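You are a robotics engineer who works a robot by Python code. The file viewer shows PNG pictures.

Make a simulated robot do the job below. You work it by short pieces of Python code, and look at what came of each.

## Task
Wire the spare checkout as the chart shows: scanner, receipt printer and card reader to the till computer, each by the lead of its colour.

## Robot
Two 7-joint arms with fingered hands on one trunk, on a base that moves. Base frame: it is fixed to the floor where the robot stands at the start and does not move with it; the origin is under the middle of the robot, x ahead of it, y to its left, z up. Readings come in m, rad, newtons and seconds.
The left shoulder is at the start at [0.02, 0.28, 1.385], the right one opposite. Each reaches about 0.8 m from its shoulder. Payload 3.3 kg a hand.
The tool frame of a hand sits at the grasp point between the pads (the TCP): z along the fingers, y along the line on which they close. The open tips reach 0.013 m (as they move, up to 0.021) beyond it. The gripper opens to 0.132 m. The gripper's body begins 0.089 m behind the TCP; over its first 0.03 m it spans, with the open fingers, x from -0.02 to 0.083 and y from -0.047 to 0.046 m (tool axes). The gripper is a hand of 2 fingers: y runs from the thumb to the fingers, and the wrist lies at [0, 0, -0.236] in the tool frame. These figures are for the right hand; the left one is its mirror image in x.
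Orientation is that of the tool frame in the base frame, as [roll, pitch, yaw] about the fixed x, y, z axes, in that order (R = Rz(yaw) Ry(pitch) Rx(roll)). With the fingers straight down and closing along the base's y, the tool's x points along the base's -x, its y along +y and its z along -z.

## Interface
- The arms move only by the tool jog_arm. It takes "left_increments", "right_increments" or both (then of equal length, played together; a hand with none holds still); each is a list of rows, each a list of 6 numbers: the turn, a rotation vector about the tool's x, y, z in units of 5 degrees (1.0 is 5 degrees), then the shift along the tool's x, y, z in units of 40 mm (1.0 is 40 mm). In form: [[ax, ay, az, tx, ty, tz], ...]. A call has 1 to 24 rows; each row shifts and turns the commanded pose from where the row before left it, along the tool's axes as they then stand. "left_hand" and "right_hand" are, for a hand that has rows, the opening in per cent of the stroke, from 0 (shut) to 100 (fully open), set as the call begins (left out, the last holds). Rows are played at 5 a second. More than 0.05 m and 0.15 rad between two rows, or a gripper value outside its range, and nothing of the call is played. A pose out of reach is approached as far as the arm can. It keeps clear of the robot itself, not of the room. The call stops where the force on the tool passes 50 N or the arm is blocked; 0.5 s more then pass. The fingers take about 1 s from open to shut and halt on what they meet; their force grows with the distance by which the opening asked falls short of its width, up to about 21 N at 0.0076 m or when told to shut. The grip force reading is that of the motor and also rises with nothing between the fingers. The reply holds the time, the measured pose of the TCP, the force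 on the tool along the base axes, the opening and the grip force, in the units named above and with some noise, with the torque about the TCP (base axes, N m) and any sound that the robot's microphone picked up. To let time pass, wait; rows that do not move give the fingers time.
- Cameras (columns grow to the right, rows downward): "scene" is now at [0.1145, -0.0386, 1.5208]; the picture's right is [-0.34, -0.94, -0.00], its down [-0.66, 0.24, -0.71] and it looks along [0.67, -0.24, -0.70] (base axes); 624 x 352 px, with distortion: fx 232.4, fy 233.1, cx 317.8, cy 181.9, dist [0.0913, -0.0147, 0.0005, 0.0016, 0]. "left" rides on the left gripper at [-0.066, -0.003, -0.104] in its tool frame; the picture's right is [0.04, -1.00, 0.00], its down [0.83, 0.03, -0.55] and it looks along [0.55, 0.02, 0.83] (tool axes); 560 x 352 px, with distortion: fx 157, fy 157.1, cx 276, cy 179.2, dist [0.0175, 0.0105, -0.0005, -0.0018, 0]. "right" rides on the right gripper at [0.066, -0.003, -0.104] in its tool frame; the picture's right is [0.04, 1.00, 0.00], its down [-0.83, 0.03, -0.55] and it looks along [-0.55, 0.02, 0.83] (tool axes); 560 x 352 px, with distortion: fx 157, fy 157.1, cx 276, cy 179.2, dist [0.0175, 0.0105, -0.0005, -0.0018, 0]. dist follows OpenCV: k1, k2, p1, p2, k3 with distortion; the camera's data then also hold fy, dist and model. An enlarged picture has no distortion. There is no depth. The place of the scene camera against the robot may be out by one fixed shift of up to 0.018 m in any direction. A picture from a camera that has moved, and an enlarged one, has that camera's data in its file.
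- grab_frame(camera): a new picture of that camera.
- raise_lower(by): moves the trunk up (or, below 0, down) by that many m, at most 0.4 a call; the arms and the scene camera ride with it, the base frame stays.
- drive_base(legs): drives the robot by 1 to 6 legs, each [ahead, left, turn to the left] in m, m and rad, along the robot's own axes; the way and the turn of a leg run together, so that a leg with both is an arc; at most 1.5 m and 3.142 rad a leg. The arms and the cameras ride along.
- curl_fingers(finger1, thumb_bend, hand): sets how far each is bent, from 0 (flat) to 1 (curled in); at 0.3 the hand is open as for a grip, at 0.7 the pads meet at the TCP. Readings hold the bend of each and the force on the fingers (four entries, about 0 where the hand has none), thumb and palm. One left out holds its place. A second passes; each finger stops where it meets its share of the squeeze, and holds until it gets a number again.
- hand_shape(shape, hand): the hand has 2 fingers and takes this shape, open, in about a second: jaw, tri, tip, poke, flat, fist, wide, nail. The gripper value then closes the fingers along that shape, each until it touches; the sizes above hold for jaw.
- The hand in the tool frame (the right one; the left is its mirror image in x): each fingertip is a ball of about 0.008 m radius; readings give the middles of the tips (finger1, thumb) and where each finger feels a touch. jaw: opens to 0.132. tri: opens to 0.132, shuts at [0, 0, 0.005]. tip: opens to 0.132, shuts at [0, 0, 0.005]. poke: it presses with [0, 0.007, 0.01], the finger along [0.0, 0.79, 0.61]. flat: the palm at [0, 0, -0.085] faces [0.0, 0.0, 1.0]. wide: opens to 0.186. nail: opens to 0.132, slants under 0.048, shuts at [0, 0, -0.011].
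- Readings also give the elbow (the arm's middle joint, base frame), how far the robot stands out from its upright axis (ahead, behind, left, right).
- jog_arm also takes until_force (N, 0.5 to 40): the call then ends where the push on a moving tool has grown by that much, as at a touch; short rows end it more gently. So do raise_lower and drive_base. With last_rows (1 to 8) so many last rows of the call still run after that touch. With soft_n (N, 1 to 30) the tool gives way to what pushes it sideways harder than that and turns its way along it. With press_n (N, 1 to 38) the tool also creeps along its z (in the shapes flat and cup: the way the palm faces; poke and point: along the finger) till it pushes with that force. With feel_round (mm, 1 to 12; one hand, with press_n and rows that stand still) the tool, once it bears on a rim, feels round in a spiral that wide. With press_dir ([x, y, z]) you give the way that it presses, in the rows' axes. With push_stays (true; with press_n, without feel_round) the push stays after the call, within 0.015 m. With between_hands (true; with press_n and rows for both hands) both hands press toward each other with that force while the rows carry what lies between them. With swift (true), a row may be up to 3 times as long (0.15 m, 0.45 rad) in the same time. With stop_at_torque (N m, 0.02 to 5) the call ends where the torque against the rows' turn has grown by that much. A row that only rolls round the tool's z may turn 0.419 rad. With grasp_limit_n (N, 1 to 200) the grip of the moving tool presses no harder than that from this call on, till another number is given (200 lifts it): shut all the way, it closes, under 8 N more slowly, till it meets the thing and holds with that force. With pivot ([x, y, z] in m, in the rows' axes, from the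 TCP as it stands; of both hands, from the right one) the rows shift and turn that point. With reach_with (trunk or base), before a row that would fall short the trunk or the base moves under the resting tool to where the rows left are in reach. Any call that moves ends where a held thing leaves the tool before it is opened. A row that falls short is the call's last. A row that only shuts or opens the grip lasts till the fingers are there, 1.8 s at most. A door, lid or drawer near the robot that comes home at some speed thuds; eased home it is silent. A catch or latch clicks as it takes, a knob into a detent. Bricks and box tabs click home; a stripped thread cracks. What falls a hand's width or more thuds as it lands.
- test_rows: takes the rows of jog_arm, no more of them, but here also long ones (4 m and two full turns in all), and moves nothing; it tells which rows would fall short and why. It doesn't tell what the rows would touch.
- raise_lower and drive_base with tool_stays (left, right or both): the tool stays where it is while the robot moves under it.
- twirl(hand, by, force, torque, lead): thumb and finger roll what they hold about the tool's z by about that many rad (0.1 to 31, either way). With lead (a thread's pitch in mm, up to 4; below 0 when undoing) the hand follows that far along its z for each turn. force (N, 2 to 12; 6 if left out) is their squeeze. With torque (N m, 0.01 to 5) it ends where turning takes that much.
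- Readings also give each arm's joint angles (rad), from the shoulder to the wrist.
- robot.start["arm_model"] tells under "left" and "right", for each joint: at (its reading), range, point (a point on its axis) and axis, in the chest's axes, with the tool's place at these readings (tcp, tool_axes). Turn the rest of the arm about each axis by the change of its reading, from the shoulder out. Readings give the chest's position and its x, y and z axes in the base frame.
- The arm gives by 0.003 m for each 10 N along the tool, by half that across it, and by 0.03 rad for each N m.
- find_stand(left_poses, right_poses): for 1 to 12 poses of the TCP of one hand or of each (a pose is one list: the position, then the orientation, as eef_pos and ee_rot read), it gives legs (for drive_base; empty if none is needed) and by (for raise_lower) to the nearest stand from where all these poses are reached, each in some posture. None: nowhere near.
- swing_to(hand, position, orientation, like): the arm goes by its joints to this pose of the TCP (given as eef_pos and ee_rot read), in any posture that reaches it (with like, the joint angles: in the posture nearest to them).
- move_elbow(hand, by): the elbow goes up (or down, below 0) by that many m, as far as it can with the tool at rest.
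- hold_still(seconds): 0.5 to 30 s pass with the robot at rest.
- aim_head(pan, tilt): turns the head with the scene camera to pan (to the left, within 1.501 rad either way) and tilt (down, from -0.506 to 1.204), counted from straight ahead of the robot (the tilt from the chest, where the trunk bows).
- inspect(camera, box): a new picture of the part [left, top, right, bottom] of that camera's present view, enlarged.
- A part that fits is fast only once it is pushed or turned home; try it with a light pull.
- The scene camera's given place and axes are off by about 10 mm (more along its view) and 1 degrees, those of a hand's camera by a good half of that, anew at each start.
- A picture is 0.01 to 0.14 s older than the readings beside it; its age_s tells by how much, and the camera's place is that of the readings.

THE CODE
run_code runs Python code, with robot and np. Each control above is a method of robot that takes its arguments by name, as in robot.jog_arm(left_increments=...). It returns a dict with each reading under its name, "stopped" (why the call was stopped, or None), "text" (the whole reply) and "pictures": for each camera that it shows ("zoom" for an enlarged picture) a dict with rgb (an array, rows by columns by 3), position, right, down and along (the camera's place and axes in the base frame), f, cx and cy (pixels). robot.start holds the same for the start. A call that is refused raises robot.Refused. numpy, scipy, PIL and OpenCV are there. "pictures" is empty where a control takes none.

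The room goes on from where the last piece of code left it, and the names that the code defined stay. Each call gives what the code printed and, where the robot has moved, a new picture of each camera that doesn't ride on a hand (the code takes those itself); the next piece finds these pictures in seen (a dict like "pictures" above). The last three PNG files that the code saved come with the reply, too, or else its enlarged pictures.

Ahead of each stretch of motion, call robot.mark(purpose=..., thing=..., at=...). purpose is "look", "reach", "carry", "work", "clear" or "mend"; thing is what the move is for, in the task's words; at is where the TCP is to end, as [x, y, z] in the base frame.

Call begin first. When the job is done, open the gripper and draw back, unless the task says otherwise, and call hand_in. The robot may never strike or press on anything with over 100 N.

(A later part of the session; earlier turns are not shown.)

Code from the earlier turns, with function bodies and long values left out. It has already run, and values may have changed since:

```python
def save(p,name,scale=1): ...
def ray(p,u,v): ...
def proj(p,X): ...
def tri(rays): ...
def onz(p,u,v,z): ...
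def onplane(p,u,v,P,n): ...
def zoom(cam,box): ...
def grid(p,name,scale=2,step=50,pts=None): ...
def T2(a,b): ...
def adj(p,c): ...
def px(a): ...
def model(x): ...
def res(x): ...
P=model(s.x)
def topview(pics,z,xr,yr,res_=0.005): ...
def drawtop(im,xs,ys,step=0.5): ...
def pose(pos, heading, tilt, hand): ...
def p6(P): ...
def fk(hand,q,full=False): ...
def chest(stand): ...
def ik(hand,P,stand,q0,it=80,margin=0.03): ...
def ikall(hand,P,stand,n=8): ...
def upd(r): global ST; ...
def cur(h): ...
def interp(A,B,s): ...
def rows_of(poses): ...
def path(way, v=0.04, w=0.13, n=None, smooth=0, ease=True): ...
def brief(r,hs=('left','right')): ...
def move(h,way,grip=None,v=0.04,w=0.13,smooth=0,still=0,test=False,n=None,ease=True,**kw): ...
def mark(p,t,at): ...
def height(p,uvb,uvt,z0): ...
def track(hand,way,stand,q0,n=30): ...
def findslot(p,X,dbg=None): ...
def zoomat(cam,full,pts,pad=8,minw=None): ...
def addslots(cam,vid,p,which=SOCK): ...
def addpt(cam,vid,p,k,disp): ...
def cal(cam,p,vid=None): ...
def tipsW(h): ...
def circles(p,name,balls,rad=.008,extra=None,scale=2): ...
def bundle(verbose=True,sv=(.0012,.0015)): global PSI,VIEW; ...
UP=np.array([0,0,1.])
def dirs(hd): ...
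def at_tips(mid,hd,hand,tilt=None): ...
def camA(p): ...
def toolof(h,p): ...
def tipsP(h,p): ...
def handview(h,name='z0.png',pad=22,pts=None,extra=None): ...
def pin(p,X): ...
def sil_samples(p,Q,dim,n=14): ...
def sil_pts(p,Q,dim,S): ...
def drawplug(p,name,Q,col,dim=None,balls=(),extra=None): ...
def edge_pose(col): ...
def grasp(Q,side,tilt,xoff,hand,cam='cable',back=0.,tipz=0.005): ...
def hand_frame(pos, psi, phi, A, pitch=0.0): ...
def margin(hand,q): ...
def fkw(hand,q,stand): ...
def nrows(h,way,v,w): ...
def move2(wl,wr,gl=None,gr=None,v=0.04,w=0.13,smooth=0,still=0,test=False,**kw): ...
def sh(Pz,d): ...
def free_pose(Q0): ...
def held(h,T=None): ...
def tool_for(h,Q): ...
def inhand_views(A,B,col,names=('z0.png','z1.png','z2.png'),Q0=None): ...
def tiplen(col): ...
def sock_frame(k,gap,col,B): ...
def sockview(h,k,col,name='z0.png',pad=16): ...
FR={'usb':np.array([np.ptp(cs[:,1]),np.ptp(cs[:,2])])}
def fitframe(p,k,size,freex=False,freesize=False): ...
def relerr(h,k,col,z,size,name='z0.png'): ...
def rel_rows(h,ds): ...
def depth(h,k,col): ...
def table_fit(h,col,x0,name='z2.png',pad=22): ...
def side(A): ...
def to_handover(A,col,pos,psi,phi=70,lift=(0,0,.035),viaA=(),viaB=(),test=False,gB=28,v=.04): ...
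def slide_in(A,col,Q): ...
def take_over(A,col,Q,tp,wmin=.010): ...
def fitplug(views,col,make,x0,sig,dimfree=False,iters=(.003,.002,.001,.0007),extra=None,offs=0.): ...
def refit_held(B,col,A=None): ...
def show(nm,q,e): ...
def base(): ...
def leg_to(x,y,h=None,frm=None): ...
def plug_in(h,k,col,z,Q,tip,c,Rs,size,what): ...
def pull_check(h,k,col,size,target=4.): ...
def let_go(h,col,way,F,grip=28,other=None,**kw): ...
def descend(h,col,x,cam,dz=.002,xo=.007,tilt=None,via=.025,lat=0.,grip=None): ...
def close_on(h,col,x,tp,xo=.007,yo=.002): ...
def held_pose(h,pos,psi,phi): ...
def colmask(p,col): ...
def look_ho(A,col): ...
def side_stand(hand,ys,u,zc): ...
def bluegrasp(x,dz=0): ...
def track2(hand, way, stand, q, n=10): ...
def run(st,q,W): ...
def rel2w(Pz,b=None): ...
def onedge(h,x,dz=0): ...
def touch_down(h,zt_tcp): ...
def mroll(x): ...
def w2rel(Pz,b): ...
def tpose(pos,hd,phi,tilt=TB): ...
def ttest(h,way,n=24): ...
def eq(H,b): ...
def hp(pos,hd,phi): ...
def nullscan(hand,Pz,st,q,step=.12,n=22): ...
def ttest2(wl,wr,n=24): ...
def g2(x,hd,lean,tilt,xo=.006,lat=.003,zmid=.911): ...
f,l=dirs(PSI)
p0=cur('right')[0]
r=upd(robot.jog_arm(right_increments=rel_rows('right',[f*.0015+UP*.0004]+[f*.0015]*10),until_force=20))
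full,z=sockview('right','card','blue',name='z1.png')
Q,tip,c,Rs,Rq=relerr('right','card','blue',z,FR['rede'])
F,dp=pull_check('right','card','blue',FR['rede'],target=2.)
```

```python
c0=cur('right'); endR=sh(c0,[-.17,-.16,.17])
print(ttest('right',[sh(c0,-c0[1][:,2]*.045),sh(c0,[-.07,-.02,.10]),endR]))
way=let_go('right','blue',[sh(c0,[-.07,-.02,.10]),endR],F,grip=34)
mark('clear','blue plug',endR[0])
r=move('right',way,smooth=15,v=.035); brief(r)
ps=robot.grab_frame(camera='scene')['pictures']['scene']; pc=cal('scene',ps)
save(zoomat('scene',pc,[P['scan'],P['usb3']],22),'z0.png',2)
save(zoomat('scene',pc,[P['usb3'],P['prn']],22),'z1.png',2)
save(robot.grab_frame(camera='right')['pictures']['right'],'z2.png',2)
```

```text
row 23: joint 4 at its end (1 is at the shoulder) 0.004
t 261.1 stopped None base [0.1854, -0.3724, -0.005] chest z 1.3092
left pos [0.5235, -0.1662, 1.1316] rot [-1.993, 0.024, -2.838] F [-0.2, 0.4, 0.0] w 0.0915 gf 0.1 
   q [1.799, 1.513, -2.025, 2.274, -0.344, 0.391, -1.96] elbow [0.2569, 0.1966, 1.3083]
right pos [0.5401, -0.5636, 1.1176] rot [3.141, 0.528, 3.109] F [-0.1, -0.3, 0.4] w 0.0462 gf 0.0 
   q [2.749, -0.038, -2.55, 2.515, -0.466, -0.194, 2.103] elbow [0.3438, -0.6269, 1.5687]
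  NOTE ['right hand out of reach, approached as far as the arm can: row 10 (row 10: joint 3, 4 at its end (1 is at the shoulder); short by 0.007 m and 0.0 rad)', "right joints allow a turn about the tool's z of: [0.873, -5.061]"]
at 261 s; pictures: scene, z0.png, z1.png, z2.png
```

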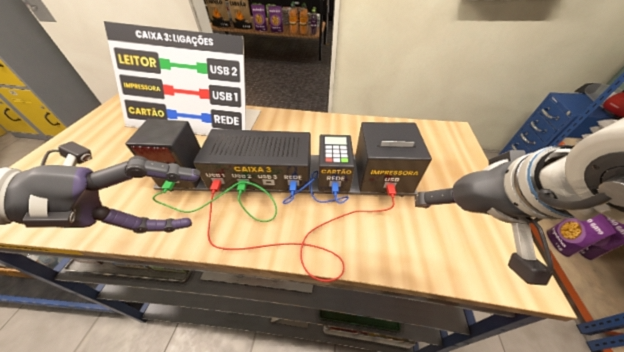

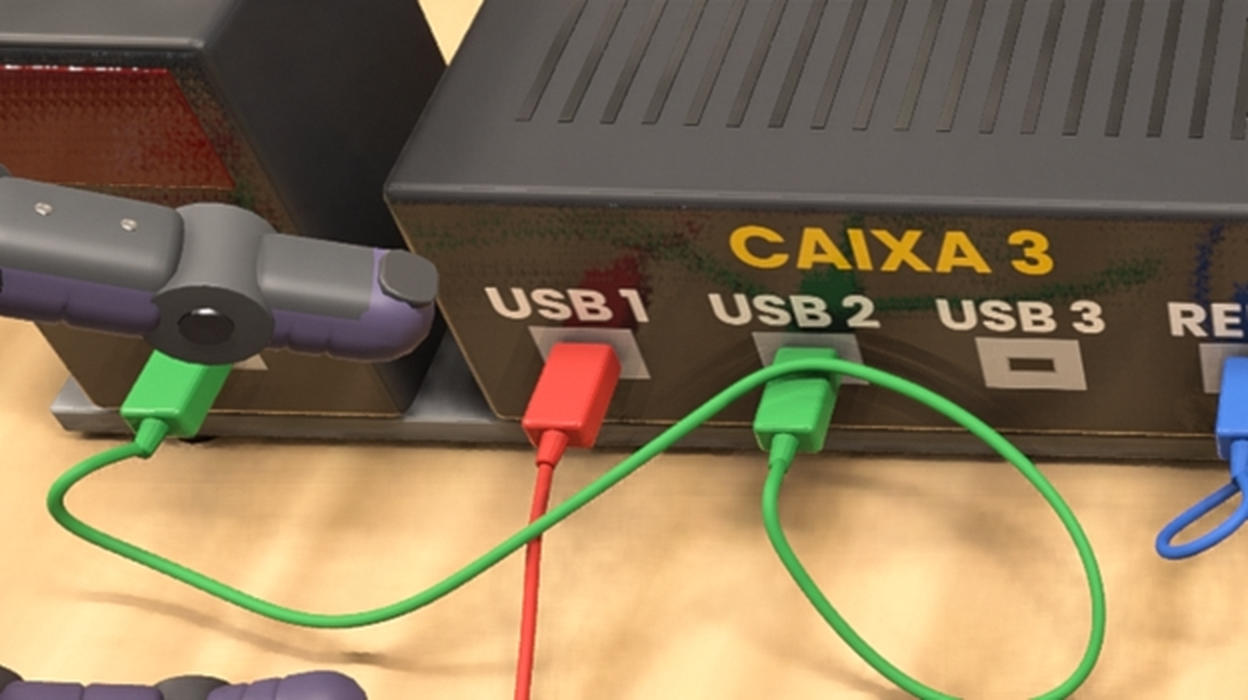

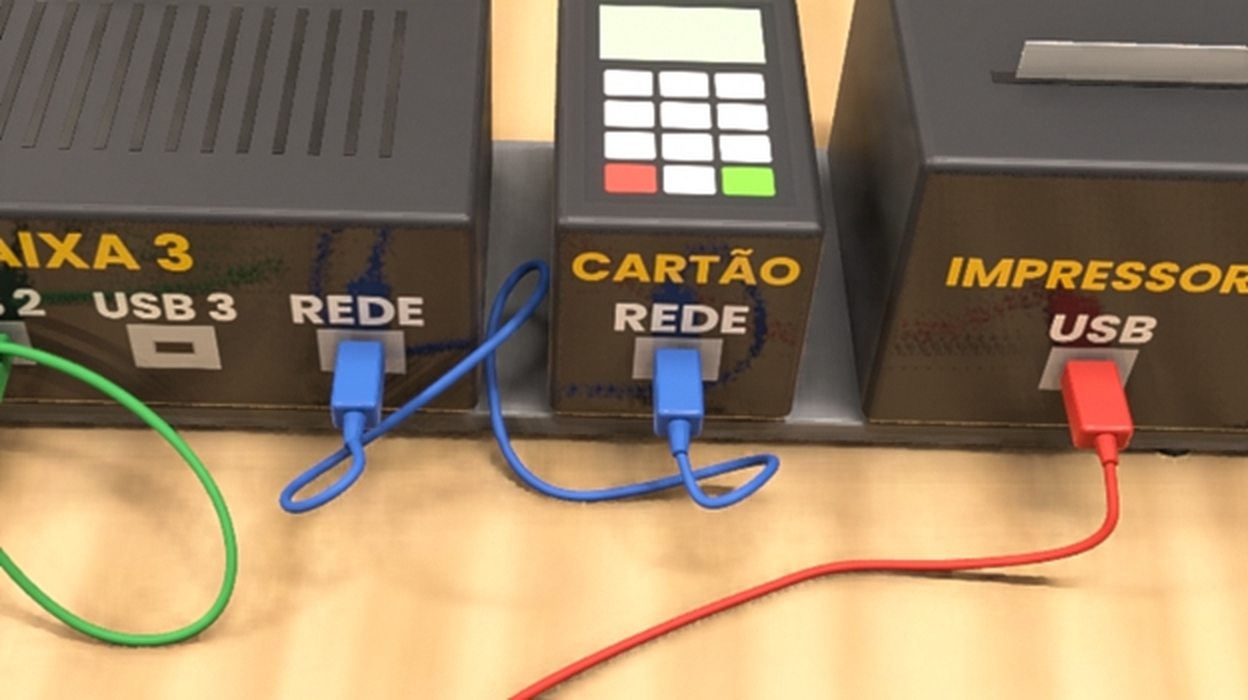

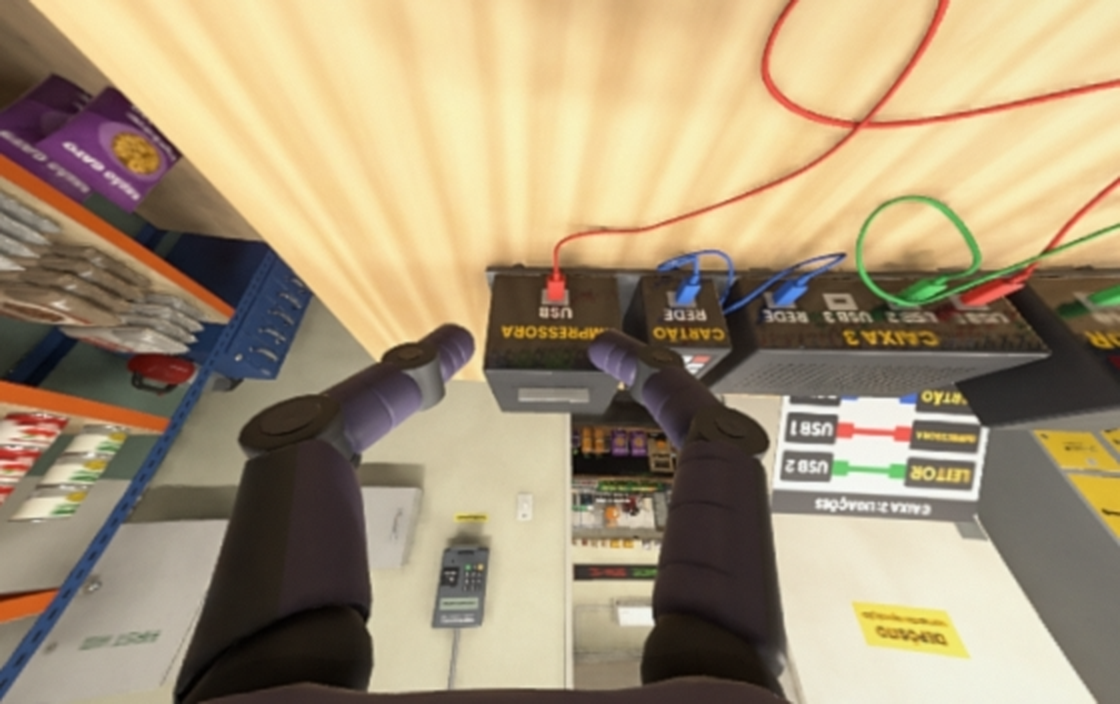

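```python
fr=robot.grab_frame(camera='right')['pictures']['right']; pc=cal('right',fr)
save(zoomat('right',pc,[P['scan'],P['usb2']],14),'z0.png',2)
save(zoomat('right',pc,[P['rede'],P['card']],18),'z1.png',2)
save(zoomat('right',pc,[P['prn']],24),'z2.png',2)
```

```text
at 261 s; pictures: z0.png, z1.png, z2.png
```

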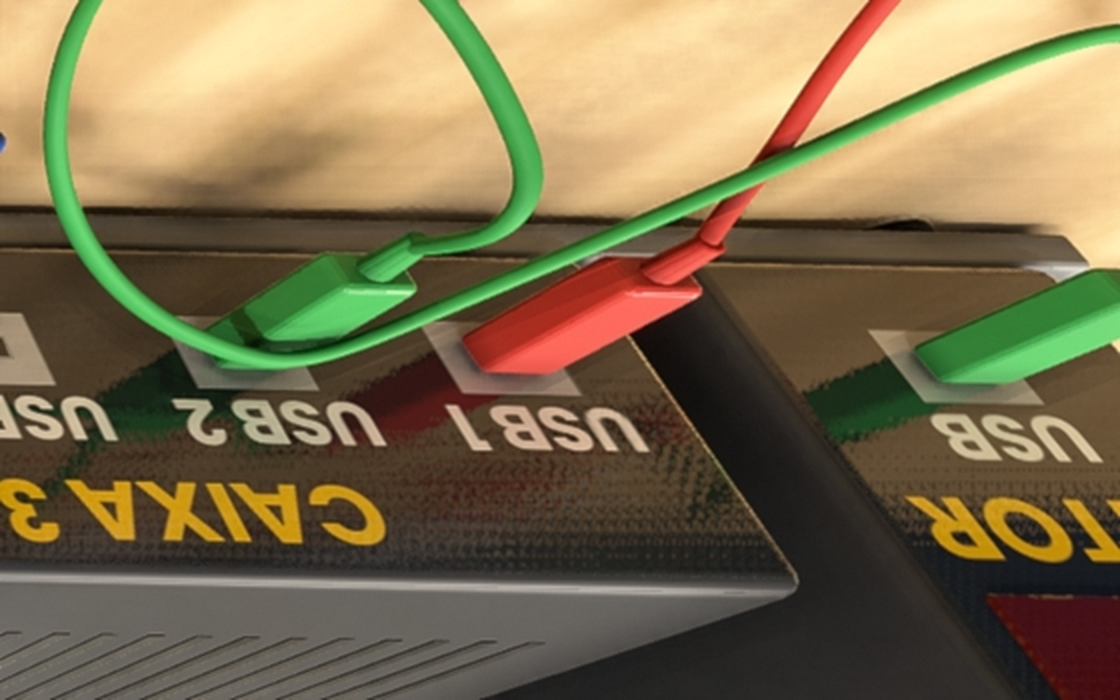

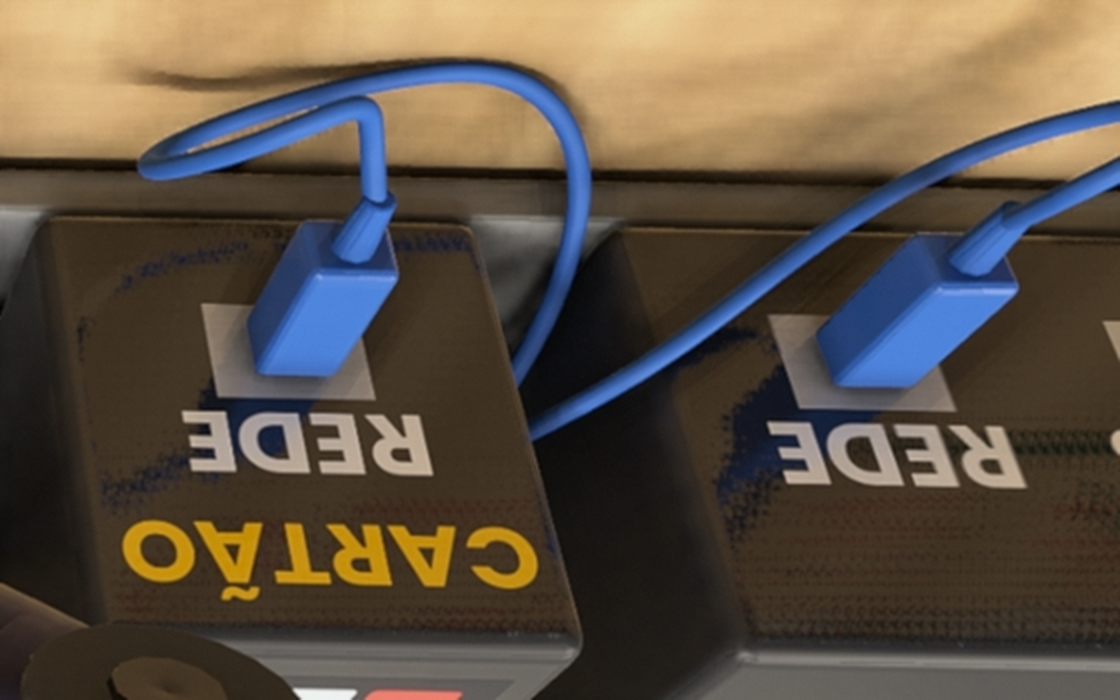

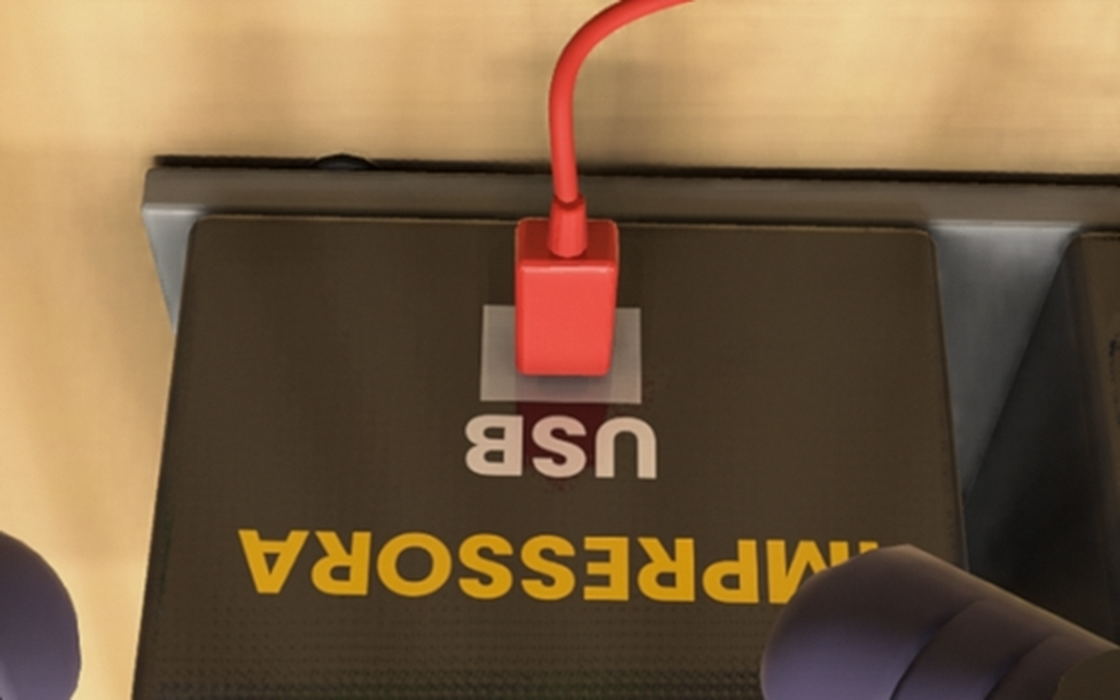

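Request:
hand_in()

```text
Handed in.
```

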